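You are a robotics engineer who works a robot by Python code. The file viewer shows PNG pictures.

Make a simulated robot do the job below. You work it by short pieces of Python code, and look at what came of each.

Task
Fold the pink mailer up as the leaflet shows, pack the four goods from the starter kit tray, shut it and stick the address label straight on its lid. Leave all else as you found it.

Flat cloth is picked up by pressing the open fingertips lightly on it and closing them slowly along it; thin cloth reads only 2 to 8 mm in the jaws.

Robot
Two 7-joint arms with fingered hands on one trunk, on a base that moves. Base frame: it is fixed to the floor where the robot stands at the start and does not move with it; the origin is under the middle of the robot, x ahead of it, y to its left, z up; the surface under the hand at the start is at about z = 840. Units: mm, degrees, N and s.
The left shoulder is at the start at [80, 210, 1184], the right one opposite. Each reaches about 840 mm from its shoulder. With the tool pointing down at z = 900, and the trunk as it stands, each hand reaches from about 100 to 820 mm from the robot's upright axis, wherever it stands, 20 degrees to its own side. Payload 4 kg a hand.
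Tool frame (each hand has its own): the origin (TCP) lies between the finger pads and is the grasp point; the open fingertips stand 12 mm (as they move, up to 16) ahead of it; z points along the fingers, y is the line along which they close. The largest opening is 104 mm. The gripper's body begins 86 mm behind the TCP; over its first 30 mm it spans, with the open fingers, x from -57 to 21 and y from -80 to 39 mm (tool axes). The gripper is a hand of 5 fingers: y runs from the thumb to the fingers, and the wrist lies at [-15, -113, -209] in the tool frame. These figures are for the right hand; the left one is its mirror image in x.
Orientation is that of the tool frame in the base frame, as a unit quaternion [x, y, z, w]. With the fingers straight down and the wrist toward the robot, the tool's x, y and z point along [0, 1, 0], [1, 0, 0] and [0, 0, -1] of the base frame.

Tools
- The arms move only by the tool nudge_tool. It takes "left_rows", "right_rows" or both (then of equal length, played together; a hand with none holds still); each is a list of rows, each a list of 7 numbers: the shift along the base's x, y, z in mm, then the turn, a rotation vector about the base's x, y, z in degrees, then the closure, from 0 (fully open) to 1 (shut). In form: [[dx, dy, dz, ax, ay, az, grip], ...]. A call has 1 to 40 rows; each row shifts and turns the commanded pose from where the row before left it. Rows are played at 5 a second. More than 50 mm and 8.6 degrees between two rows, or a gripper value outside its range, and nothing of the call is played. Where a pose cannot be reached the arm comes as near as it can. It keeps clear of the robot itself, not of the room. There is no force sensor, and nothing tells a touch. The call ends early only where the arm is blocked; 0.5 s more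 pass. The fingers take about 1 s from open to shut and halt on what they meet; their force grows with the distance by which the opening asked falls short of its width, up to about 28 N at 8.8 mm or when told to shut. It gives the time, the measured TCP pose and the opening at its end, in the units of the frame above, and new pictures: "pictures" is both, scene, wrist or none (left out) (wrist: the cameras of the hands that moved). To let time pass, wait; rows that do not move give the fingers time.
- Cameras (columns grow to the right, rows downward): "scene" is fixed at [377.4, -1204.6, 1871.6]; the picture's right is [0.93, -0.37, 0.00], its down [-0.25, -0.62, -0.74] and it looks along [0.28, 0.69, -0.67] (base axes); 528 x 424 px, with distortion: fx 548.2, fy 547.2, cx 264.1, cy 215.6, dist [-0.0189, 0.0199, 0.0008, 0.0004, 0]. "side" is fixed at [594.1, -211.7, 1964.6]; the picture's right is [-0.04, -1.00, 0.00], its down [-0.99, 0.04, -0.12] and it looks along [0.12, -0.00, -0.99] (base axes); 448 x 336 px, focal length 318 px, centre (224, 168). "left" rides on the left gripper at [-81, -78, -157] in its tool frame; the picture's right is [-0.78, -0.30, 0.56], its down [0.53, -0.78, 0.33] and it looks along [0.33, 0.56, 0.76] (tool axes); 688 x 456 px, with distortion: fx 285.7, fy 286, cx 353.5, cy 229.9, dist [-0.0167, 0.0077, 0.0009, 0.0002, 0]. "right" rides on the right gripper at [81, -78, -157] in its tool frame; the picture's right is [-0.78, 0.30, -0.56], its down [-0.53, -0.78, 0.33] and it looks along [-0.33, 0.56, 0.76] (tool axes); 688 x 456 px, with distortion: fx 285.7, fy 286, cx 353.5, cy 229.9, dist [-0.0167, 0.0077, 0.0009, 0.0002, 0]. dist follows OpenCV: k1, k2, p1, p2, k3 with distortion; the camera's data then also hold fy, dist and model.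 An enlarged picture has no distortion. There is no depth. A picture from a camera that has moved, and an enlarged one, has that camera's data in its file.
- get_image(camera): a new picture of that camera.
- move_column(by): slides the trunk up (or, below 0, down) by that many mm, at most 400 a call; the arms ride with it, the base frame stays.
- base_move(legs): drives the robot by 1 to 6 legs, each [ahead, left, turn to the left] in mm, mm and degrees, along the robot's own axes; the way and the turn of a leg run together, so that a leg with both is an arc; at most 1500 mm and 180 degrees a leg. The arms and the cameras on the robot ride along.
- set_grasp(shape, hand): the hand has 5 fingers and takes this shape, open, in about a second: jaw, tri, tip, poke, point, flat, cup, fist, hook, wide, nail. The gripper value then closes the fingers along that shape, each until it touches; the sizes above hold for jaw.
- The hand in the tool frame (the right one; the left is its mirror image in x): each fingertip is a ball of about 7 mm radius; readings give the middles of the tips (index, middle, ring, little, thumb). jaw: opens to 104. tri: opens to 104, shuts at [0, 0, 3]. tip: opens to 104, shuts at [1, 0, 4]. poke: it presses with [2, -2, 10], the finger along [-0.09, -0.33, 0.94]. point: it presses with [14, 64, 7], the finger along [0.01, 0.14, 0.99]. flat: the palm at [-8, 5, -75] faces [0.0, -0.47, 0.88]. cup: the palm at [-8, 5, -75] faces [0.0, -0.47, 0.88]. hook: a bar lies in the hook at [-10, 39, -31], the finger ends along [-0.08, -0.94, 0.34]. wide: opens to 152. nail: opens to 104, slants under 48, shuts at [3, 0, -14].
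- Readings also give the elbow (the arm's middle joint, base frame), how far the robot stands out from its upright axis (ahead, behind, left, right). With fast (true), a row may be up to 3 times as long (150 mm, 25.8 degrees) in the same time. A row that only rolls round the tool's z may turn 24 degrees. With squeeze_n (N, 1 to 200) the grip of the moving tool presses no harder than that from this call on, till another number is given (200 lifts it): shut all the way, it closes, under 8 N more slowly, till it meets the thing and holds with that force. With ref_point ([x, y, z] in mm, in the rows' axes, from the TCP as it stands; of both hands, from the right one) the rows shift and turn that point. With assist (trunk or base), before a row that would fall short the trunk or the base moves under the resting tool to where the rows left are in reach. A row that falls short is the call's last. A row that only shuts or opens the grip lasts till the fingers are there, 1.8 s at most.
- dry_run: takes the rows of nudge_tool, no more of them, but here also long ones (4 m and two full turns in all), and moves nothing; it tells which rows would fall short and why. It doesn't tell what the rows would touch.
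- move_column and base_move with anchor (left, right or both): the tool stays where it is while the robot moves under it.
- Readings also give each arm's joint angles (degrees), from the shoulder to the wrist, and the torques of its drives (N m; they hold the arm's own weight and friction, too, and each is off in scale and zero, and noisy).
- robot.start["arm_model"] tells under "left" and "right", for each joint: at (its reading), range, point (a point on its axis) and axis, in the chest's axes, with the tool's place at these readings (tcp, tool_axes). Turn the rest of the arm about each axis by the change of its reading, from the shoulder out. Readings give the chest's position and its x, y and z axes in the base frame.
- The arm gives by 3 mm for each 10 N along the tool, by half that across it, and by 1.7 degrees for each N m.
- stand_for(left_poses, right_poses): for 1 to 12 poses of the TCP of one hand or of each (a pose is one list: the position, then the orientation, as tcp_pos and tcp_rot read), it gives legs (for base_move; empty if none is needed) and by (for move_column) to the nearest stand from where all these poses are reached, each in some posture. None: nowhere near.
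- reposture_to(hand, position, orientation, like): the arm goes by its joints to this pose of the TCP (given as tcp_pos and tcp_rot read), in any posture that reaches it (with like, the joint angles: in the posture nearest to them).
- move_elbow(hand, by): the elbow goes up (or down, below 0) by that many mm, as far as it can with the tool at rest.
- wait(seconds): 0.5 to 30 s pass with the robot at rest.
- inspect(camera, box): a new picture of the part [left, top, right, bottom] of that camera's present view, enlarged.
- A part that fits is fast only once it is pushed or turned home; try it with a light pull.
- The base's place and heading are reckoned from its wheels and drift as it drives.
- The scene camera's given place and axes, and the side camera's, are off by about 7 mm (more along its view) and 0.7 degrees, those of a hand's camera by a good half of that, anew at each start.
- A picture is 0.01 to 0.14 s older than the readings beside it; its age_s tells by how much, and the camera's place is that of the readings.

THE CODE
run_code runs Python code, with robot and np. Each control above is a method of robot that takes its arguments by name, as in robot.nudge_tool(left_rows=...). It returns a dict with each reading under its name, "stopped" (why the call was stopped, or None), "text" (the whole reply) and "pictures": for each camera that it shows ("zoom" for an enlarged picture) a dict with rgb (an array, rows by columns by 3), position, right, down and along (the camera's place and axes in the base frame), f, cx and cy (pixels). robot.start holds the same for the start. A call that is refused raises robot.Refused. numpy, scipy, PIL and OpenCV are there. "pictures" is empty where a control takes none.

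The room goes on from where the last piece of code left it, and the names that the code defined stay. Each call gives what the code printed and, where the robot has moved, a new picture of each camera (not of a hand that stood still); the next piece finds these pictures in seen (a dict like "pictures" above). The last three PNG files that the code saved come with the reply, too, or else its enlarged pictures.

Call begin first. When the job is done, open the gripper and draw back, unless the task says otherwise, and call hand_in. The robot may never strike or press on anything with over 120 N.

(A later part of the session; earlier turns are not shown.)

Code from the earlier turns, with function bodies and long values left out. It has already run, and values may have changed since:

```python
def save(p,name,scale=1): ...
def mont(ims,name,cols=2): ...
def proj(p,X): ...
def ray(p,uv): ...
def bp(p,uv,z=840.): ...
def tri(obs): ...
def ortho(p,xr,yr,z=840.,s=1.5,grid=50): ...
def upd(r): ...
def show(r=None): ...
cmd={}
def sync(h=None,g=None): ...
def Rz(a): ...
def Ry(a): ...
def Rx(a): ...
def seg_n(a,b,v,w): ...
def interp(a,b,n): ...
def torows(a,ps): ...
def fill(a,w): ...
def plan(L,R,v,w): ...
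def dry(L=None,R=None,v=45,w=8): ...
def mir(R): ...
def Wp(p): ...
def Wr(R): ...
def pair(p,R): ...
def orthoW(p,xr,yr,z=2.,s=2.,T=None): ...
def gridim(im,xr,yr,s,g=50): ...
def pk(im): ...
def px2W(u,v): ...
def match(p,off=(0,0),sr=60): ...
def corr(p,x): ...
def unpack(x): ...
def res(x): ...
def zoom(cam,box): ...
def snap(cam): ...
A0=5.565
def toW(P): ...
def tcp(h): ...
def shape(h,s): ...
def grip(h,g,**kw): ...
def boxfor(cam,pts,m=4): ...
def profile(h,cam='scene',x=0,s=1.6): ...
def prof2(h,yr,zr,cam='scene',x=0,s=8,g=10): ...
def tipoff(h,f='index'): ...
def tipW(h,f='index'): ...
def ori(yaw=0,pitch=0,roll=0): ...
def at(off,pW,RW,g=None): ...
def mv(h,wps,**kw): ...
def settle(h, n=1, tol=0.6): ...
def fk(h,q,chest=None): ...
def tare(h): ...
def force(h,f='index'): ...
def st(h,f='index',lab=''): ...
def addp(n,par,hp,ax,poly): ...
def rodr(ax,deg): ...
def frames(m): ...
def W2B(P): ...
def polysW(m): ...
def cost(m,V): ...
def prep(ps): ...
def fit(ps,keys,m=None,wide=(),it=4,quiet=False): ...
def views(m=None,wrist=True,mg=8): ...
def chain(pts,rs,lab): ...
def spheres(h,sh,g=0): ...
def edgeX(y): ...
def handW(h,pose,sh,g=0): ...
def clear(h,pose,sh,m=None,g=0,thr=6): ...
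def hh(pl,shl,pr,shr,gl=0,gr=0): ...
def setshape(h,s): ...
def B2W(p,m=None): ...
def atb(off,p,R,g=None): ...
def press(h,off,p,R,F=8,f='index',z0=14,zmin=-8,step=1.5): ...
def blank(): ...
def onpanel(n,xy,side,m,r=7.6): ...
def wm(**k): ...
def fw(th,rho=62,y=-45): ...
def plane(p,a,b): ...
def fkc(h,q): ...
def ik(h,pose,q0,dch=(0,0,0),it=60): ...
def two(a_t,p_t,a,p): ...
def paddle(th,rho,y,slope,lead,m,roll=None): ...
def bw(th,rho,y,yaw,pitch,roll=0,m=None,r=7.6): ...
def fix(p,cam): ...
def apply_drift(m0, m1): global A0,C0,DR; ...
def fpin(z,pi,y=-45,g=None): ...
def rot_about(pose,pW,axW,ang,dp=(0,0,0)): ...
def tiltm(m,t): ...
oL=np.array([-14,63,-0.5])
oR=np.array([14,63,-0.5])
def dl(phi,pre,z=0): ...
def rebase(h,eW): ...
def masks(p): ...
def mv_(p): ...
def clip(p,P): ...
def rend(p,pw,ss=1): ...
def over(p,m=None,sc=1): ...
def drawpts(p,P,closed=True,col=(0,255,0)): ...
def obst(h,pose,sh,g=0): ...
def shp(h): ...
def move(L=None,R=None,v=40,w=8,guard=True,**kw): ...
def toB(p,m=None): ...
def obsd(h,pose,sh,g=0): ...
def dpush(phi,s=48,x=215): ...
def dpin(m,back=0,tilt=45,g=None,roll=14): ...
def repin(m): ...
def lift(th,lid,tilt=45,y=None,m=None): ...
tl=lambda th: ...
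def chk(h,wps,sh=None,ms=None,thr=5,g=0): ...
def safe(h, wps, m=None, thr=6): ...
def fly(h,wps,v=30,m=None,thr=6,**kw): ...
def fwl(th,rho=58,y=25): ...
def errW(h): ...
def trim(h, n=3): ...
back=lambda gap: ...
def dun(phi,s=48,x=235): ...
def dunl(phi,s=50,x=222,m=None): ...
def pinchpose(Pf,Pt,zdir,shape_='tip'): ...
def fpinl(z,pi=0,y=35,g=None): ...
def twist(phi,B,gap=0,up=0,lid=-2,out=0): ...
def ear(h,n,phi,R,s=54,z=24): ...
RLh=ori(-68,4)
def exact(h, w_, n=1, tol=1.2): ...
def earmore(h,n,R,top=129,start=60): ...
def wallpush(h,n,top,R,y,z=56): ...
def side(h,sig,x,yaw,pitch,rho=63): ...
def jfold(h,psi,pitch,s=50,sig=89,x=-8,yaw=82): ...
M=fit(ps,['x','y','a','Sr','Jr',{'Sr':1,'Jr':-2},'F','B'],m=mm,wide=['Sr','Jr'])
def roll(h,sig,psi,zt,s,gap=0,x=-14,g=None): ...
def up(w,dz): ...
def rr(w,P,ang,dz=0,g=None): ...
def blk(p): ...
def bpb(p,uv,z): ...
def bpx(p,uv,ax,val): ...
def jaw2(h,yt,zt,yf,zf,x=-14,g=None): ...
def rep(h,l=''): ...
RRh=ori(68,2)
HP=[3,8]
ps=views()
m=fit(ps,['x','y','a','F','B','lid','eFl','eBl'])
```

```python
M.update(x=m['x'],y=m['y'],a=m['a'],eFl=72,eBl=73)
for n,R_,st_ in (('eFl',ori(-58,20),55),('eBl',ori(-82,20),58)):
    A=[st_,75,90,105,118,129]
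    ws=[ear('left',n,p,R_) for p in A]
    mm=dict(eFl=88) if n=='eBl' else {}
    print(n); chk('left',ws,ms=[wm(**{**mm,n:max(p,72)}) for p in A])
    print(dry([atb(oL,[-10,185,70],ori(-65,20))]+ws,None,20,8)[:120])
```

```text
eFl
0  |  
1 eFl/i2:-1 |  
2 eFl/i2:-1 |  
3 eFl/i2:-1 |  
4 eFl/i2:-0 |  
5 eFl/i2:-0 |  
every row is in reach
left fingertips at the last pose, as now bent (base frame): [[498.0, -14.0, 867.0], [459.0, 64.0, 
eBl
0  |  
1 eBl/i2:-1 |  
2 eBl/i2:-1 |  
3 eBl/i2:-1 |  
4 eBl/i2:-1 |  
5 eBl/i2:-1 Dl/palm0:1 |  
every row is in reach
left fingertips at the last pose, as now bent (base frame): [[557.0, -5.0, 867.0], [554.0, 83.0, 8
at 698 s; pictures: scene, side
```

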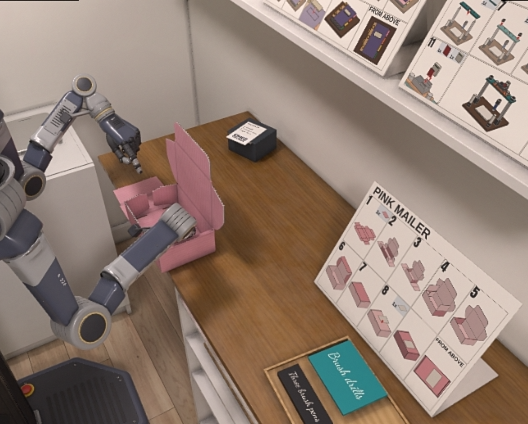

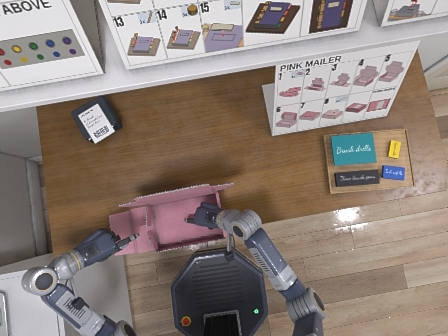

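```python
fly('left',[atb(oL,[-10,185,70],ori(-65,20))],quiet=True)
earmore('left','eFl',ori(-58,20),start=55)
earmore('left','eBl',ori(-78,20),start=58)
mv('left',[atb(oL,[-10,190,110],ori(-65,20))],quiet=True)
ps=views()
m=fit(ps,['x','y','a','F','B','lid','eFl','eBl','Dl'])
mont([over(p,m) for p in ps],'a.png')
```

```text
left err [-3.2  1.   0.9] [ 0.1 -0.   0. ] w 96.0 J [ 44  -5 -12  95  56 -86 -88] elz 986
eFl [ 0.7 -0.4 -0.2]
eBl [-0.6 -0.7  0.5]
fit {'F': 87.8, 'B': 87.5, 'lid': -0.4, 'eFl': 82.0, 'eBl': 89.2, 'Dl': -1.0, 'eFr': 90, 'eBr': 92.2, 'Dr': 1.5, 'Sr': 91, 'x': -90.3, 'y': 41.6, 'a': 4.0, 'Jr': 180}
at 716 s; pictures: scene, left, side, a.png
```

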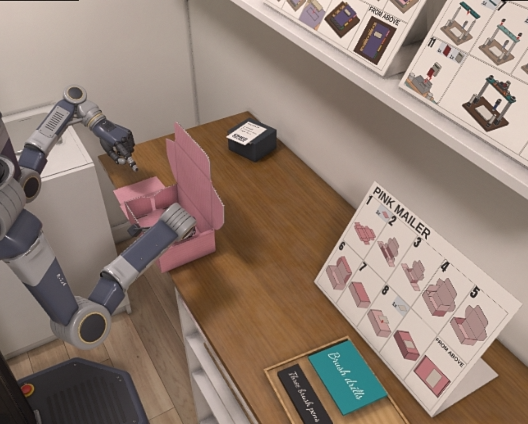

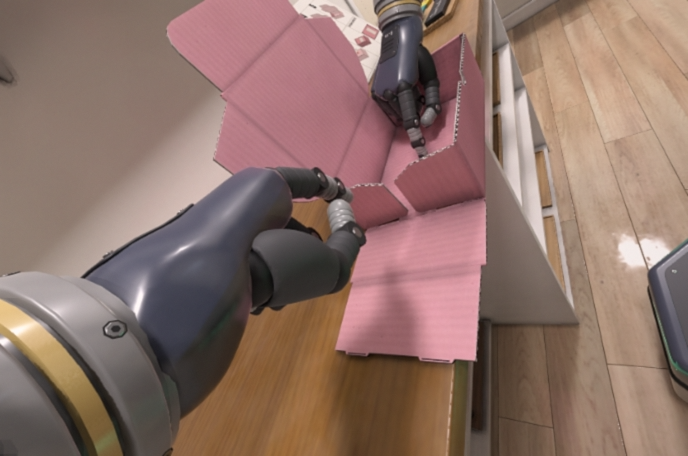

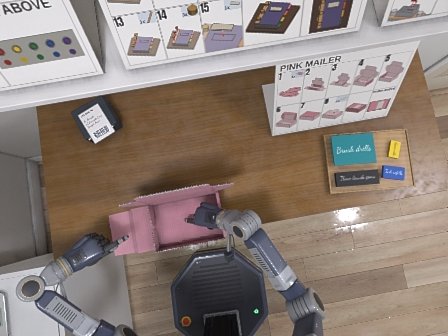

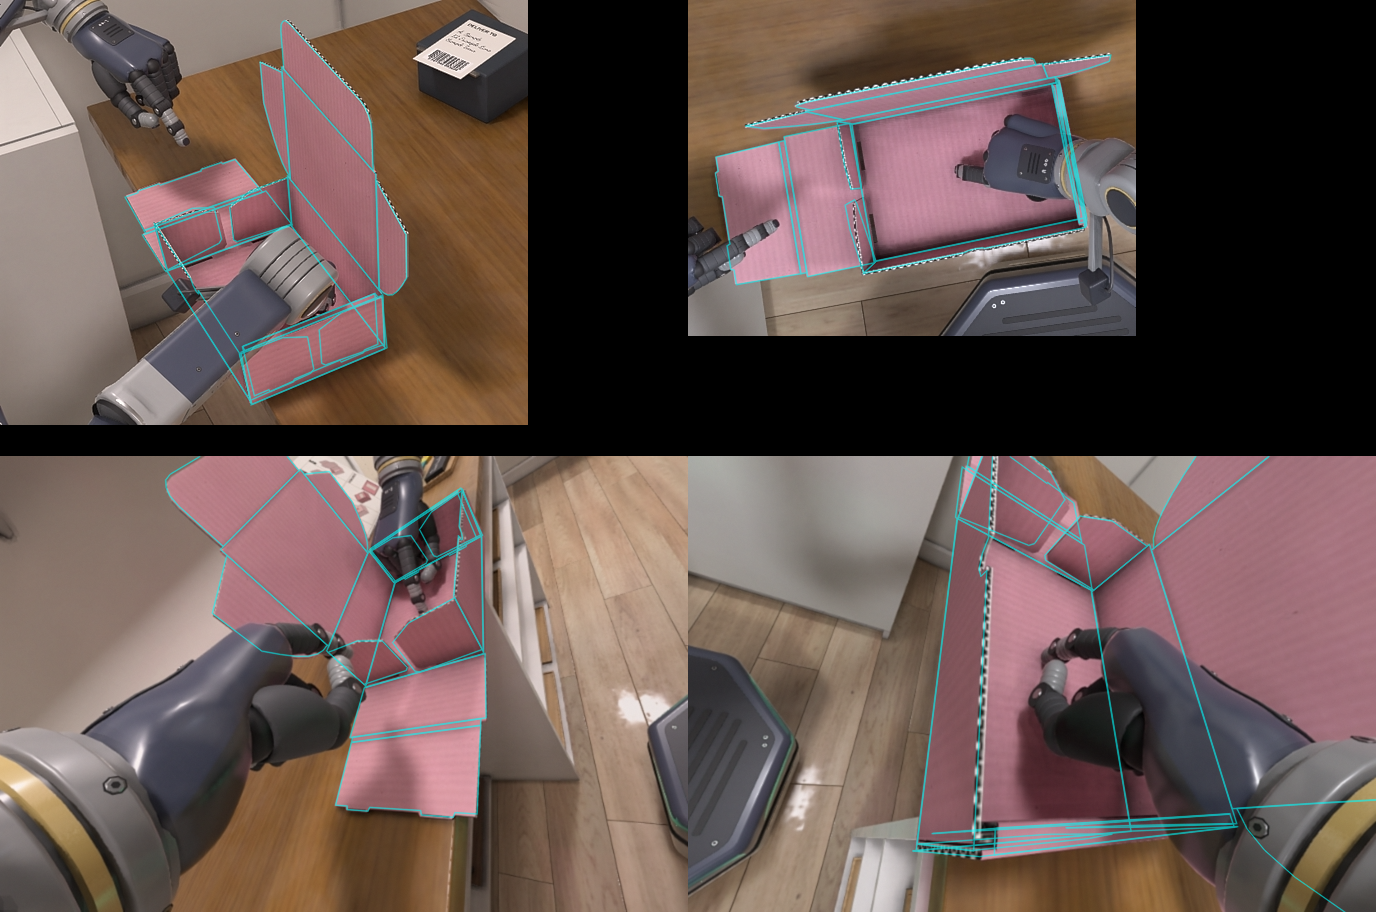

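```python
M.update(eFl=82,eBl=89)
fly('left',[atb(oL,[-10,185,60],ori(-60,20))],quiet=True)
earmore('left','eFl',ori(-58,20),top=138,start=68)
mv('left',[atb(oL,[-10,190,110],ori(-65,20))],quiet=True)
ps=views()
m=fit(ps,['x','y','a','F','B','lid','eFl','eBl','Dl'])
mont([over(p,m) for p in ps],'a.png')
SP=[(-12,-70,25,40),(0,-69,25,40),(12,-69,27,40),(25,-67,32,41),(40,-60,42,42),(55,-42,56,38),(70,-22,70,32),(82,-12,78,30),(89,-12,80,30)]
Re=ori(-25,40)
ent=[atb(oL,p,Re) for p in [(-115,181,60),(-115,181,20),(-105,181,-24),(-72,181,-24)]]
ws=[side('left',*s) for s in SP]
chk('left',ent+ws,ms=[M]*4+[wm(Sl=max(0,s[0])) for s in SP])
print(dry(ent+ws,None,20,8)[:300])
print('edge in blank', blk([edgeX(215),215,0]))
```

```text
eFl [-1.  -0.6  0.2]
fit {'F': 87.8, 'B': 87.8, 'lid': -0.6, 'eFl': 91.2, 'eBl': 89.0, 'Dl': -1.0, 'eFr': 90, 'eBr': 92.2, 'Dr': 1.5, 'Sr': 91, 'x': -90.3, 'y': 41.4, 'a': 3.9, 'Jr': 180}
0  |  
1  |  
2  |  
3  |  
4 Sl/i2:2 Sl/i1:3 |  
5 Sl/i2:-7 Pl/i2:-1 Sl/i1:4 Il/i2:5 |  
6 Sl/i2:-6 Pl/i2:-2 Il/i2:2 Sl/i1:3 |  
7 Sl/i2:-6 Pl/i2:-3 Il/i2:-2 Sl/i1:2 Il/i1:2 Pl/i1:2 |  
8 Pl/i2:-2 Il/i2:-2 Il/i1:-2 Sl/i2:-2 Pl/i1:-0 Sl/i1:5 |  
9 Sl/i2:-1 Pl/i2:1 Il/i2:2 Il/i1:5 |  
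10 Sl/i2:-1 Pl/i2:3 |  
11 Sl/i2:-1 Pl/i2:4 |  
12 Sl/i2:-1 eFl/i2:2 Pl/i2:4 |  
every row is in reach
left fingertips at the last pose, as now bent (base frame): [[510.0, 24.0, 905.0], [503.0, 116.0, 920.0], [515.0, 126.0, 923.0], [526.0, 132.0, 926.0], [493.0, 62.0, 912.0]]
edge in blank [-54.2 177.5   0. ]
at 724 s; pictures: scene, left, side, a.png
```

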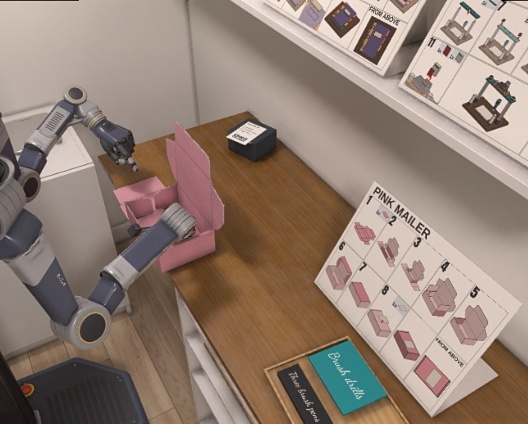

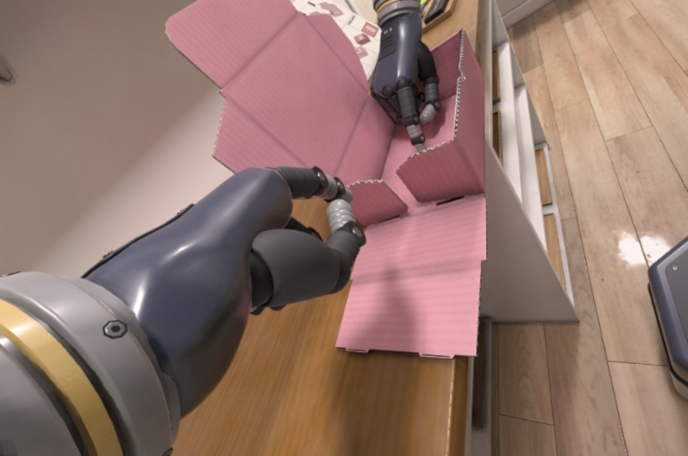

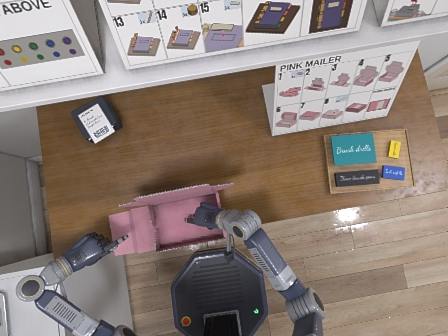

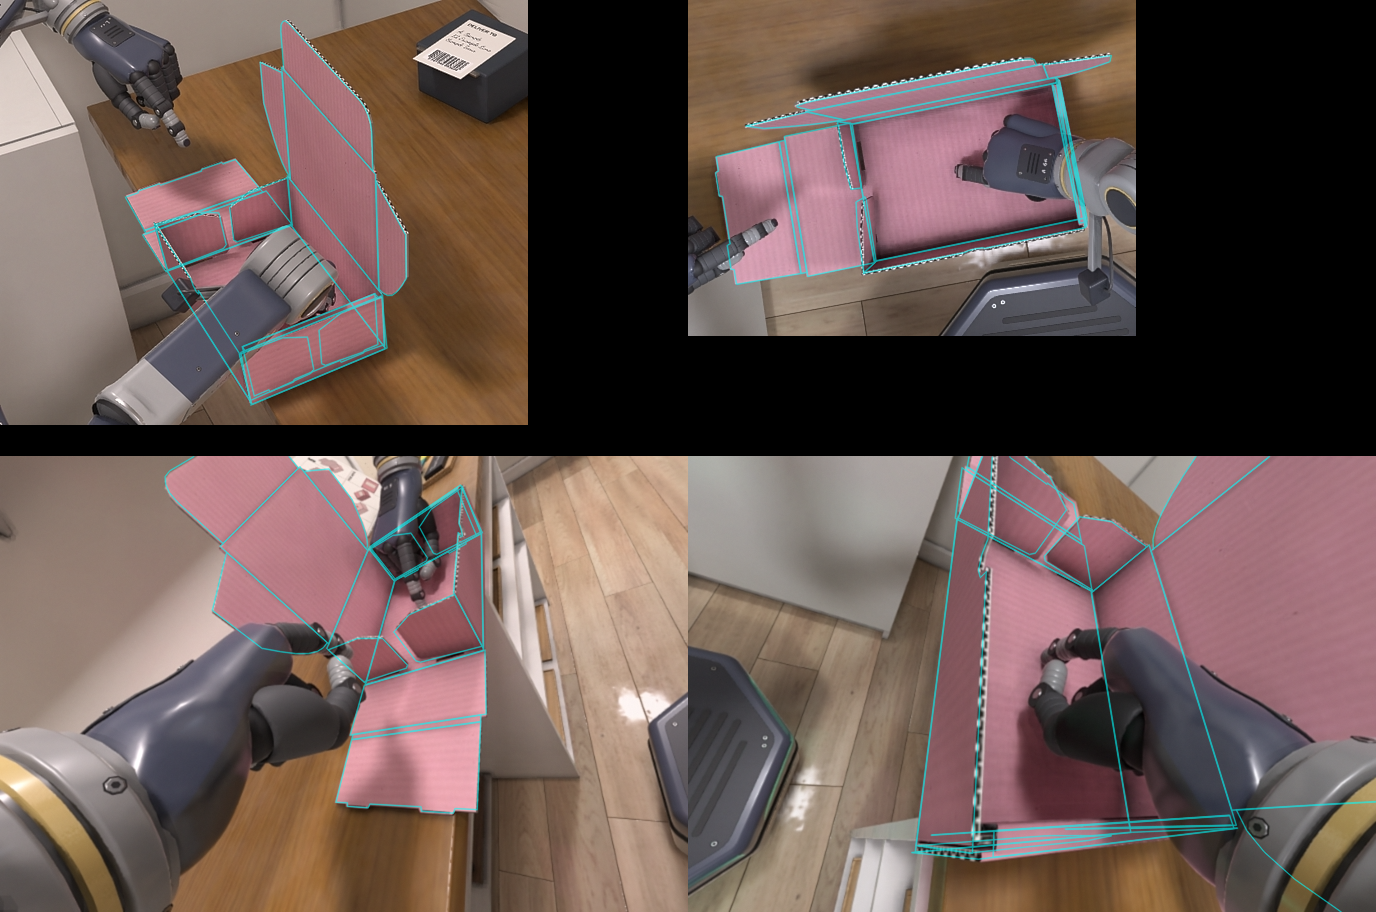

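```python
M.update(x=m['x'],y=m['y'],a=m['a'],eFl=93,eBl=89)
ent=[atb(oL,p,Re) for p in [(-115,181,60),(-115,181,20),(-105,181,-24),(-72,181,-24)]]
ws=[side('left',*s) for s in SP]
fly('left',ent[:2],quiet=True); print(trim('left'))
mv('left',ent[2:],v=15,quiet=True); print(np.round(errW('left'),1),blk(tipW('left','index')))
mv('left',ws[:5],v=10,w=4,quiet=True); print(np.round(errW('left'),1),blk(tipW('left','index')))
ps=views()
m=fit(ps,['x','y','a','Sl','Jl'],m=wm(Sl=45))
mont([over(p,m) for p in ps],'a.png')
```

```text
[ 0.2 -1.4 -0.5]
[-0.5  0.6  1.8] [-72.4 181.7 -22.8]
[0.8 0.5 1.4] [-57.7 172.   38. ]
fit {'F': 87.8, 'B': 87.8, 'lid': -0.4, 'eFl': 93, 'eBl': 89, 'Dl': -1.5, 'Sl': 44.2, 'eFr': 90, 'eBr': 92.2, 'Dr': 1.5, 'Sr': 91, 'x': -87.6, 'y': 42.4, 'a': 2.1, 'Jl': 6.2, 'Jr': 180}
at 731 s; pictures: scene, right, left, side, a.png
```

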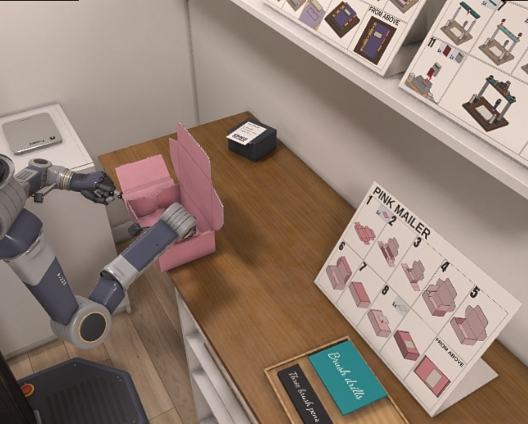

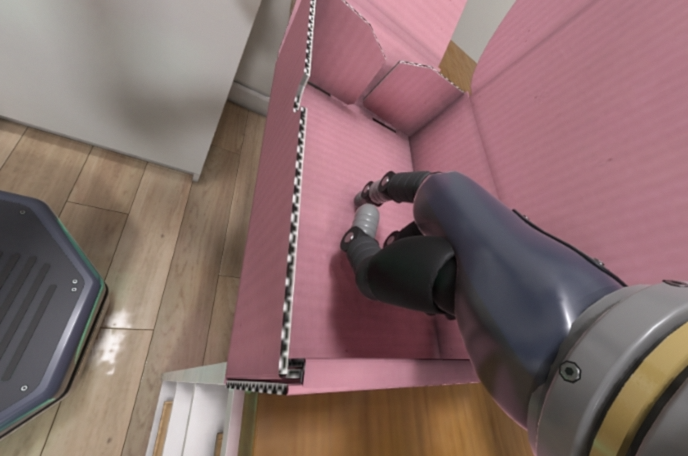

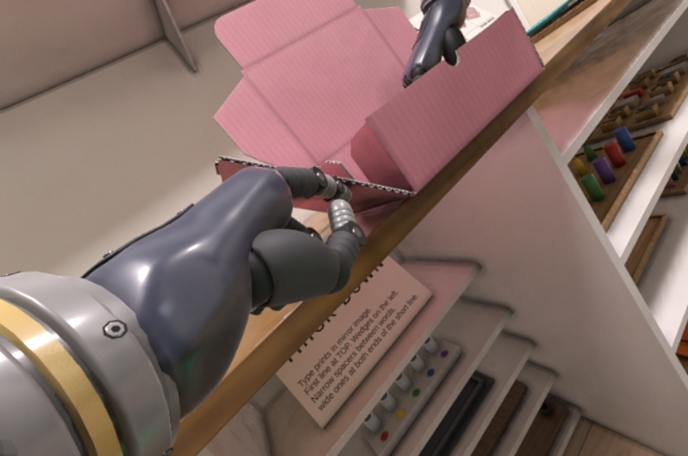

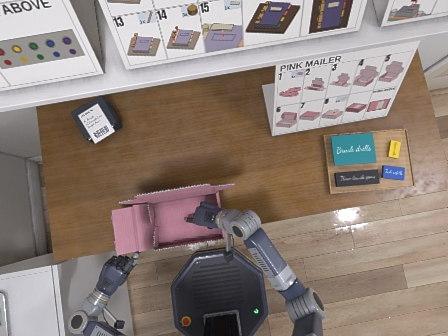

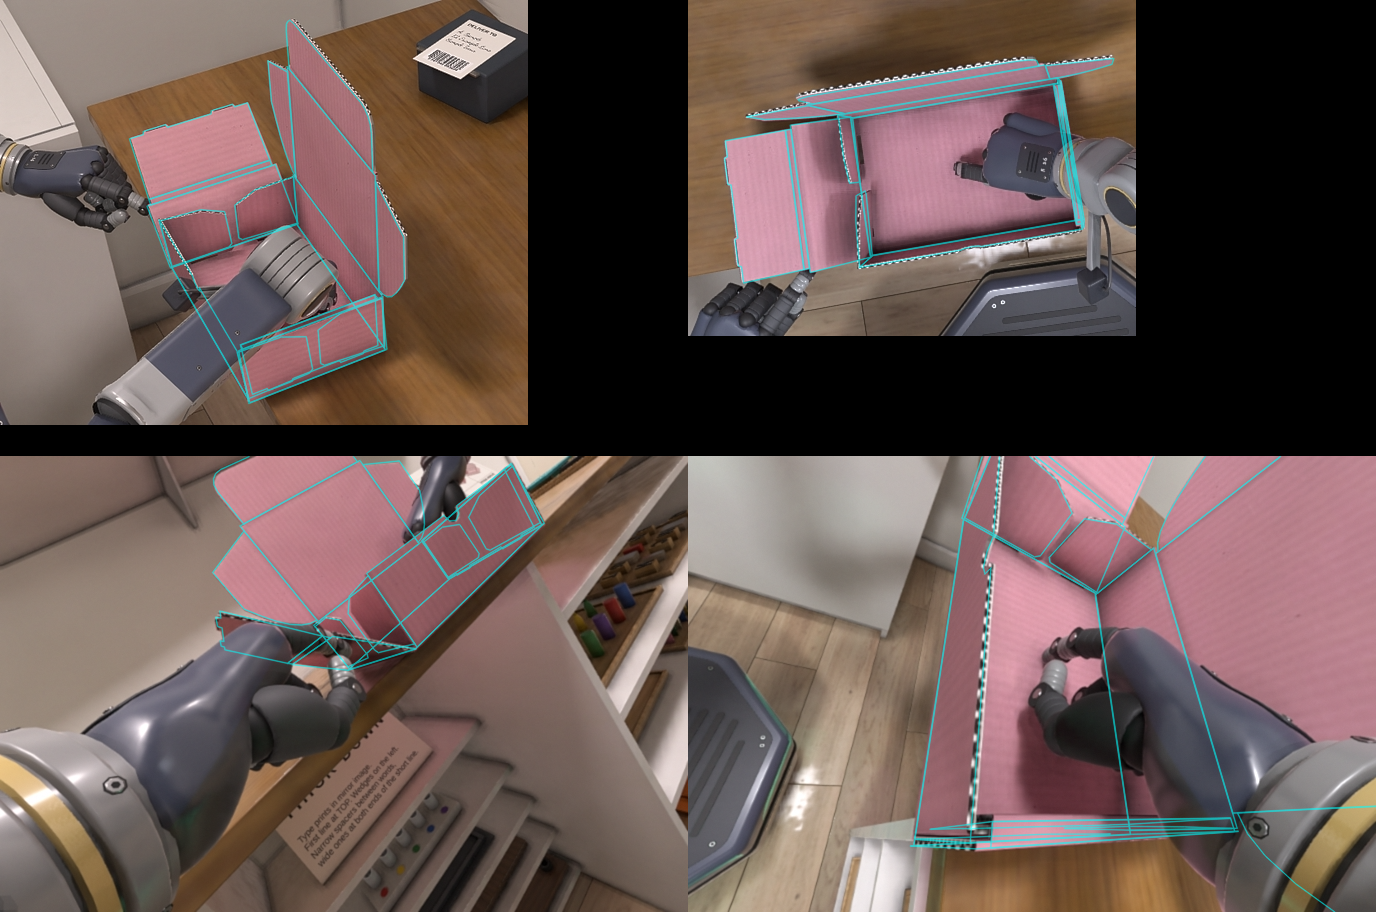

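```python
M.update(x=m['x'],y=m['y'],a=m['a'],Sl=44,Jl=0)
print(blk(tipW('left','index')))
SP2=[(45,-68,52,38),(47,-67,64,34),(55,-60,72,32),(70,-40,76,30),(82,-20,80,30),(89,-12,80,30)]
ws=[side('left',*s) for s in SP2]
chk('left',ws,ms=[wm(Sl=s[0]) for s in SP2])
mv('left',ws[:5],v=10,w=4,quiet=True); print(np.round(errW('left'),1),blk(tipW('left','index')))
ps=views()
m=fit(ps,['x','y','a','Sl','Jl'],m=wm(Sl=82))
mont([over(p,m) for p in ps],'a.png')
```

```text
[-65.9 169.2  38. ]
0 Sl/i2:-1 Pl/i2:-1 Il/i2:-1 Il/i1:2 Pl/i1:4 |  
1 Sl/i2:-1 Il/i2:-1 Pl/i2:-1 Il/i1:0 Pl/i1:3 |  
2 Sl/i2:-1 Pl/i2:0 Il/i2:1 Il/i1:3 |  
3 Sl/i2:-1 Pl/i2:2 |  
4 Sl/i2:-1 Pl/i2:4 |  
5 Sl/i2:-1 Pl/i2:4 |  
[-0.6  1.7 -0.4] [-21.1 135.5  61.5]
fit {'F': 87.8, 'B': 87.8, 'lid': -0.4, 'eFl': 93, 'eBl': 89, 'Dl': -1.5, 'Sl': 81.5, 'eFr': 90, 'eBr': 92.2, 'Dr': 1.5, 'Sr': 91, 'x': -88.1, 'y': 41.9, 'a': 2.4, 'Jl': 7.5, 'Jr': 180}
at 735 s; pictures: scene, left, side, a.png
```

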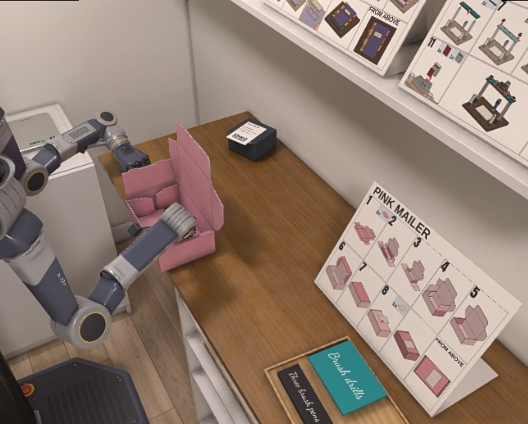

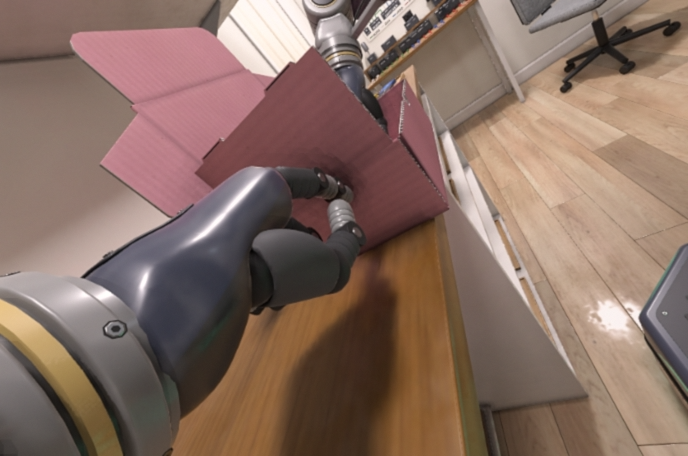

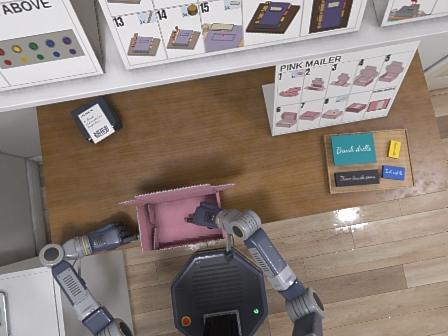

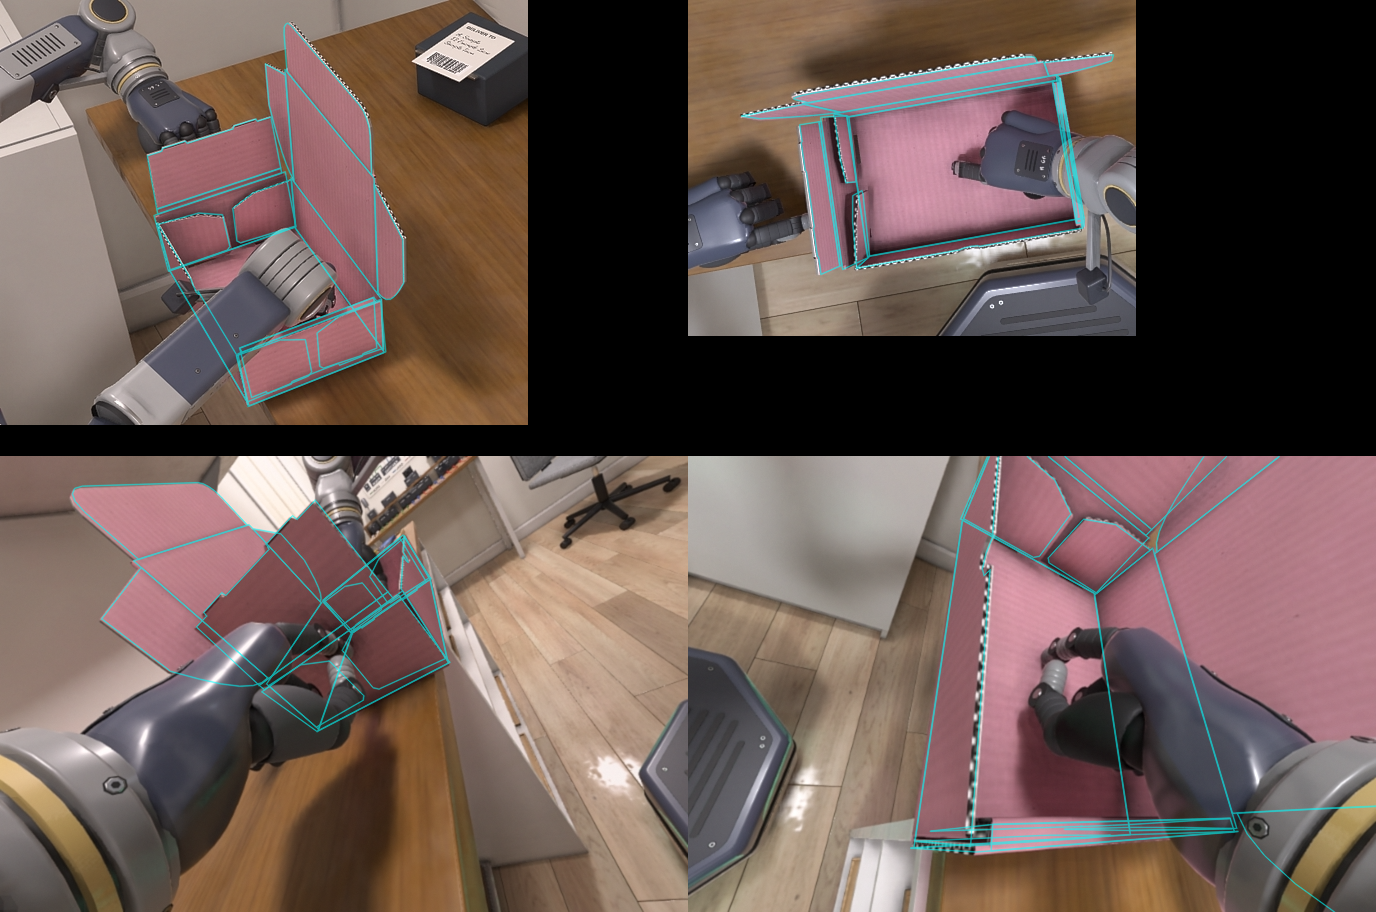

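```python
M.update(x=m['x'],y=m['y'],a=m['a'],Sl=82,Jl=7)
JP=[(5,30,15),(15,30,35),(25,28,50),(45,25,50),(65,20,50),(85,14,50),(100,8,50),(115,2,48),(128,-3,44)]
ws=[side('left',89,-12,80,30)]+[jfold('left',*s) for s in JP]
chk('left',ws,ms=[wm(Sl=89,Jl=5)]+[wm(Sl=89,Jl=s[0]) for s in JP])
mv('left',ws[:7],v=12,w=4,quiet=True); print(np.round(errW('left'),1),blk(tipW('left','index')))
ps=views()
m=fit(ps,['x','y','a','Sl','Jl'],m=wm(Sl=89,Jl=85))
mont([over(p,m) for p in ps],'a.png')
```

```text
0 Sl/i2:-1 Pl/i2:4 |  
1 Il/i2:-1 |  
2 Il/i2:-0 |  
3 Il/i2:-0 |  
4 Il/i2:0 |  
5 Il/i2:0 |  
6 Il/i2:1 |  
7 Il/i2:1 |  
8 Il/i2:1 |  
9 Il/i2:1 Pl/m1:4 Il/m1:4 |  
[ 0.  -0.   0.6] [-8.7 65.4 92.8]
fit {'F': 87.8, 'B': 87.8, 'lid': -0.4, 'eFl': 93, 'eBl': 89, 'Dl': -1.5, 'Sl': 89.2, 'eFr': 90, 'eBr': 92.2, 'Dr': 1.5, 'Sr': 91, 'x': -88.1, 'y': 41.6, 'a': 2.3, 'Jl': 115.5, 'Jr': 180}
at 739 s; pictures: scene, left, side, a.png
```

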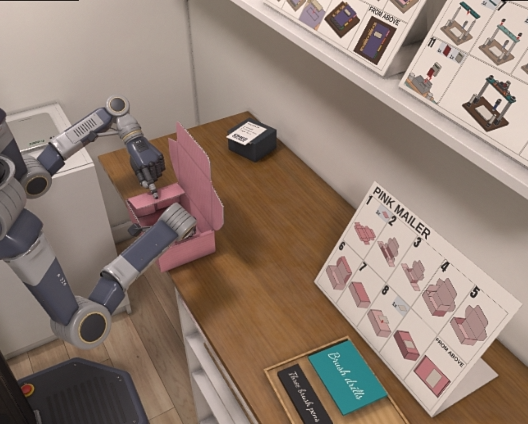

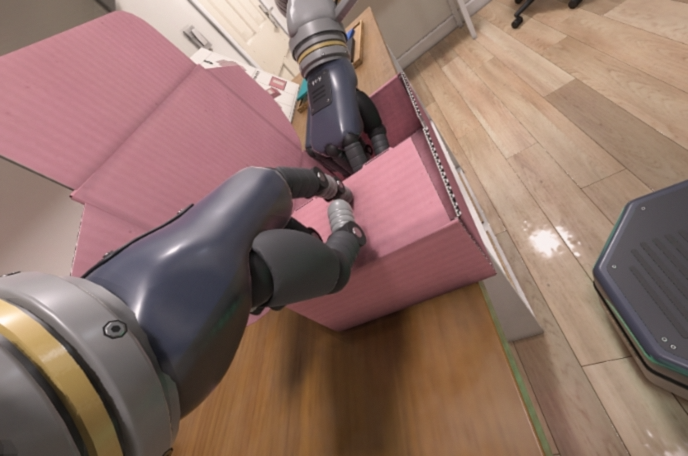

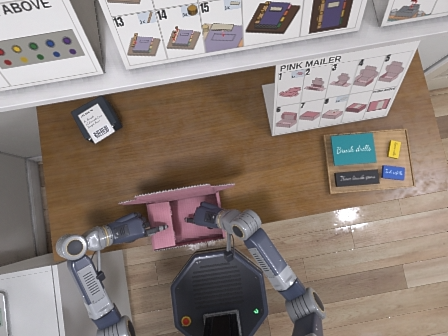

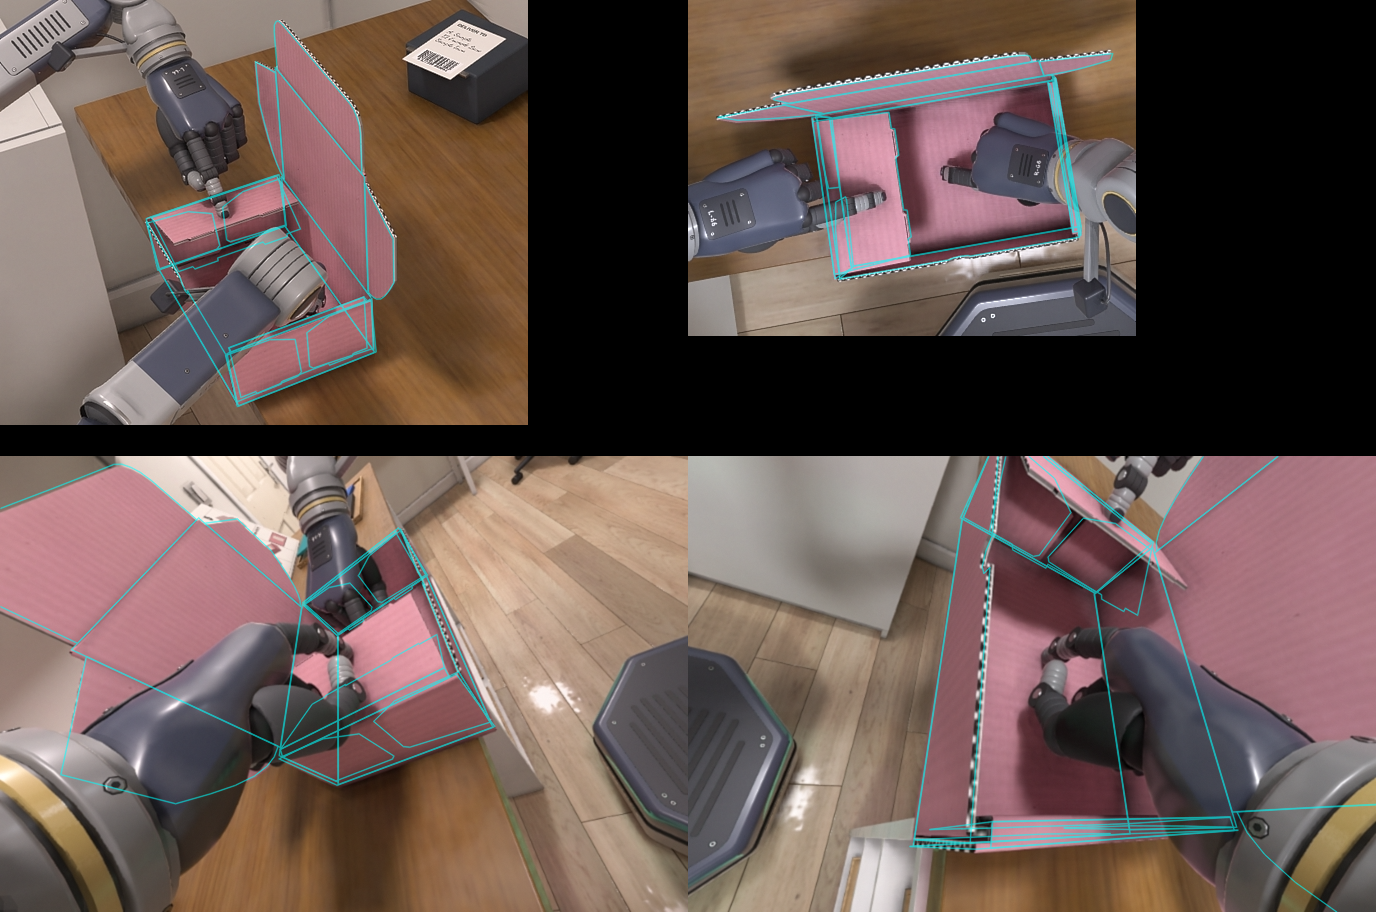

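```python
mv('left',ws[7:],v=10,w=4,quiet=True); print(np.round(errW('left'),1),blk(tipW('left','index')))
p1=snap('right')
back=[jfold('left',115,2,48),jfold('left',100,8,50),jfold('left',85,12,50),jfold('left',80,14,50,sig=78),jfold('left',72,16,50,sig=66),jfold('left',55,18,50,sig=60)]
mv('left',back,v=14,w=4,quiet=True)
mv('left',[atb(oL,[-8,200,170],ori(-80,10))],v=25,quiet=True)
ps=views()
m=fit(ps,['x','y','a','Sl','Jl','F','B'],m=wm(Sl=67,Jl=74))
mont([over(p,m) for p in ps],'a.png')
print(setshape('left','jaw'))
```

```text
[-0.7 -1.6  2.3] [-8.8 70.5 59.6]
fit {'F': 88.3, 'B': 87.8, 'lid': -0.4, 'eFl': 93, 'eBl': 89, 'Dl': -1.5, 'Sl': 65, 'eFr': 90, 'eBr': 92.2, 'Dr': 1.5, 'Sr': 91, 'x': -88.3, 'y': 41.6, 'a': 2.4, 'Jl': 71, 'Jr': 180}
[[-5.7, 57.0, 3.1], [11.4, 58.7, 4.3], [27.9, 59.3, 0.5], [42.0, 53.8, -17.5], [-0.2, -58.9, 2.0]]
at 746 s; pictures: scene, left, side, a.png
```

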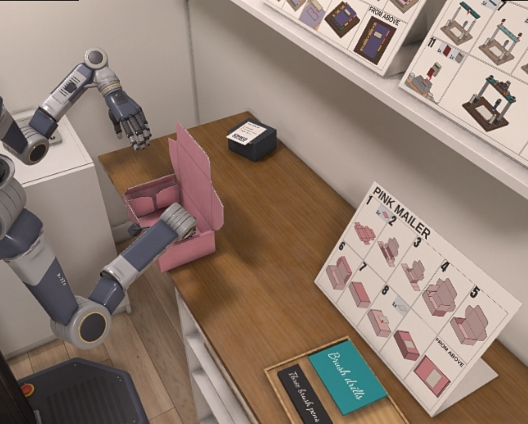

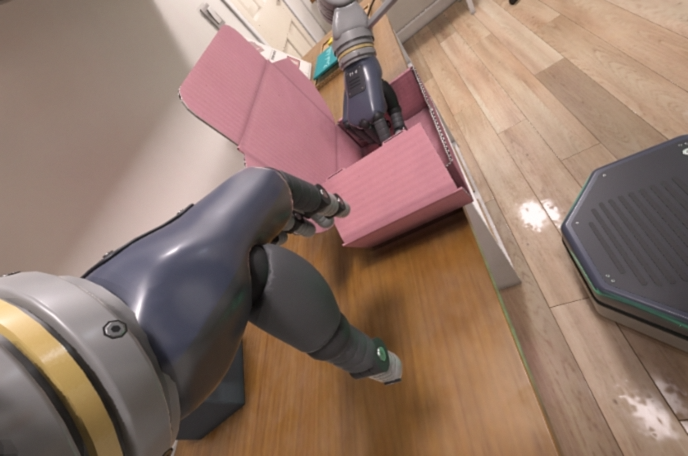

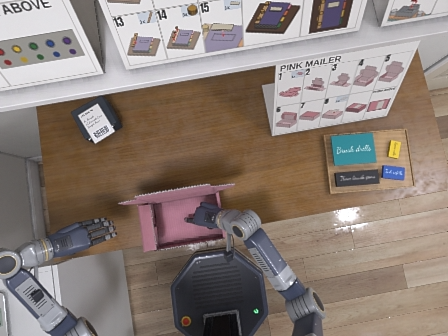

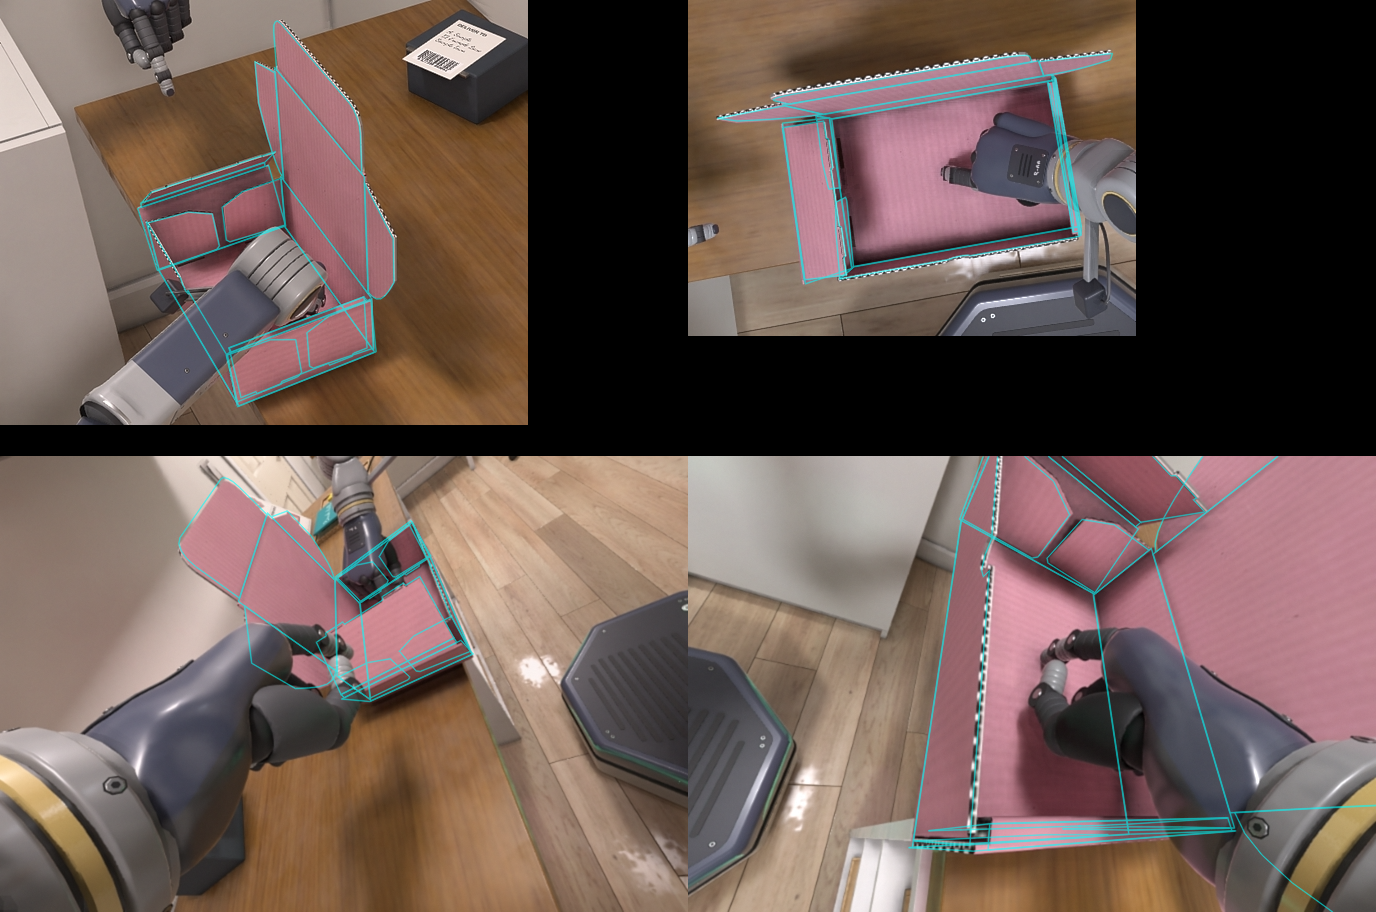

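```python
M.update(x=m['x'],y=m['y'],a=m['a'],Sl=65,Jl=71,F=88.2)
RPl=[(65,71,58,48,14),(65,71,58,48,1),(78,80,58,48),(88,90,58,47),(89,105,58,45),(89,120,54,44),(89.5,138,44,48)]
Q=[(126,29,76,32,152),(126,28,88,31,164)]
ws=[roll('left',*s) for s in RPl]+[jaw2('left',*q[:4]) for q in Q]
ms=[wm(Sl=s[0],Jl=s[1]) for s in RPl]+[wm(Sl=89.5,Jl=q[4]) for q in Q]
w0=ws[0]; preL=[(w0[0]+Rz(A0).apply([0,40,50]),w0[1],w0[2]),(w0[0]+Rz(A0).apply([0,12,20]),w0[1],w0[2])]
chk('left',preL+ws,ms=[M,M]+ms)
print(dry(preL+ws,None,20,8)[:300])
print([blk(toW(w[0])) for w in ws])
```

```text
0  |  
1  | wrist-table:28 
2  | wrist-table:8 
3 Il/m2:-0 Il/i2:-0 Sl/t2:0 Il/r2:4 | wrist-table:17 
4 Il/m2:-1 Il/i2:-1 Sl/t2:-1 Il/r2:2 Pl/t2:5 |  
5 Il/m2:-1 Sl/t2:-1 Il/i2:-1 Il/r2:2 Pl/t2:3 |  
6 Il/m2:-2 Sl/t2:-1 Il/i2:-1 Pl/t2:2 Il/r2:2 |  
7 Sl/t2:-2 Il/m2:-2 Il/i2:-2 Pl/t2:1 Il/r2:2 |  
8 Sl/t2:-2 Il/i2:-2 Il/m2:-2 Pl/t1:1 Sl/t1:1 Il/r2:1 Pl/t2:2 |  
9 Sl/t2:-2 Il/i2:2 Il/m2:2 Sl/t1:2 Il/r2:4 eFl/t2:5 |  
10 Sl/t2:-2 Il/i2:1 Il/m2:1 Il/r2:3 eFl/t2:4 |  
every row is in reach
left fingertips at the last pose, as now bent (base frame): [[518.0, -51.0, 876.0], [535.0, -51.0, 876.0], [552.0, -48.0, 878.0], [566.0, -40.0, 897.0], [508.0, 65.0, 868.0]]
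[array([-14. , 147.7,  84.6]), array([-14. , 137.3,  82.8]), array([-14. , 114.7,  81.7]), array([-14. ,  99.4,  75.7]), array([-14. ,  98. ,  69.2]), array([-14. ,  99. ,  61.3]), array([-14. ,  99.9,  48. ]), array([-14. , 100.7,  33.5]), array([-14. , 106.7,  32.5])]
at 748 s; pictures: scene, side
```

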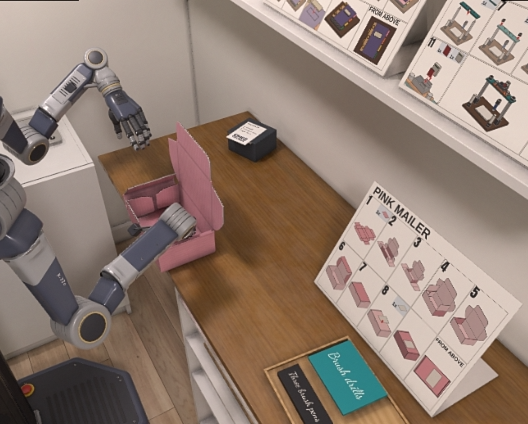

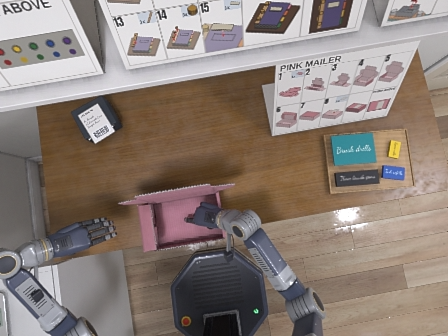

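```python
E=[jaw2('left',176,60,129,121),jaw2('left',166,56,118.6,112),jaw2('left',146,56,96,106)]
ws=E+[roll('left',*s) for s in RPl[3:]]+[jaw2('left',*q[:4]) for q in Q]
ms=[M,M,wm(Sl=77,Jl=76)]+[wm(Sl=s[0],Jl=s[1]) for s in RPl[3:]]+[wm(Sl=89.5,Jl=q[4]) for q in Q]
w0=ws[0]; preL=[(w0[0]+Rz(A0).apply([0,25,30]),w0[1],w0[2])]
chk('left',preL+ws,ms=[M]+ms)
fly('left',preL+ws[:1],thr=4,quiet=True); print(trim('left'))
mv('left',ws[:6],v=12,w=5,quiet=True); rep('left')
ps=views(); m=wm(Sl=89,Jl=120)
mont([over(p,m) for p in ps],'a.png')
```

```text
0  |  
1  |  
2 Il/m2:-1 Il/i2:-1 Il/r2:3 |  
3 Il/m2:-0 Il/i2:0 Il/r2:4 |  
4 Il/m2:-1 Sl/t2:-1 Il/i2:-1 Il/r2:2 Pl/t2:3 |  
5 Il/m2:-2 Sl/t2:-1 Il/i2:-1 Pl/t2:2 Il/r2:2 |  
6 Sl/t2:-2 Il/m2:-2 Il/i2:-2 Pl/t2:1 Il/r2:2 |  
7 Sl/t2:-2 Il/i2:-2 Il/m2:-2 Pl/t1:1 Sl/t1:1 Il/r2:1 Pl/t2:2 |  
8 Sl/t2:-2 Il/i2:2 Il/m2:2 Sl/t1:2 Il/r2:4 eFl/t2:5 |  
9 Sl/t2:-2 Il/i2:1 Il/m2:1 Il/r2:3 eFl/t2:4 |  
[ 1.5 -0.5 -1.1]
left err [-1.6  2.6  3.1] [ 0.3 -0.3 -0.1] w 37.1 J [ 47  28 -50  86  67 -94 -76] elz 1010
 [-1.4  2.7  3.1] 37.1 th [-16.4 126.5  57.3] ix [-21.2  77.4  64.3] mid [-4.1 74.8 64.3]
at 757 s; pictures: scene, left, side, a.png
```

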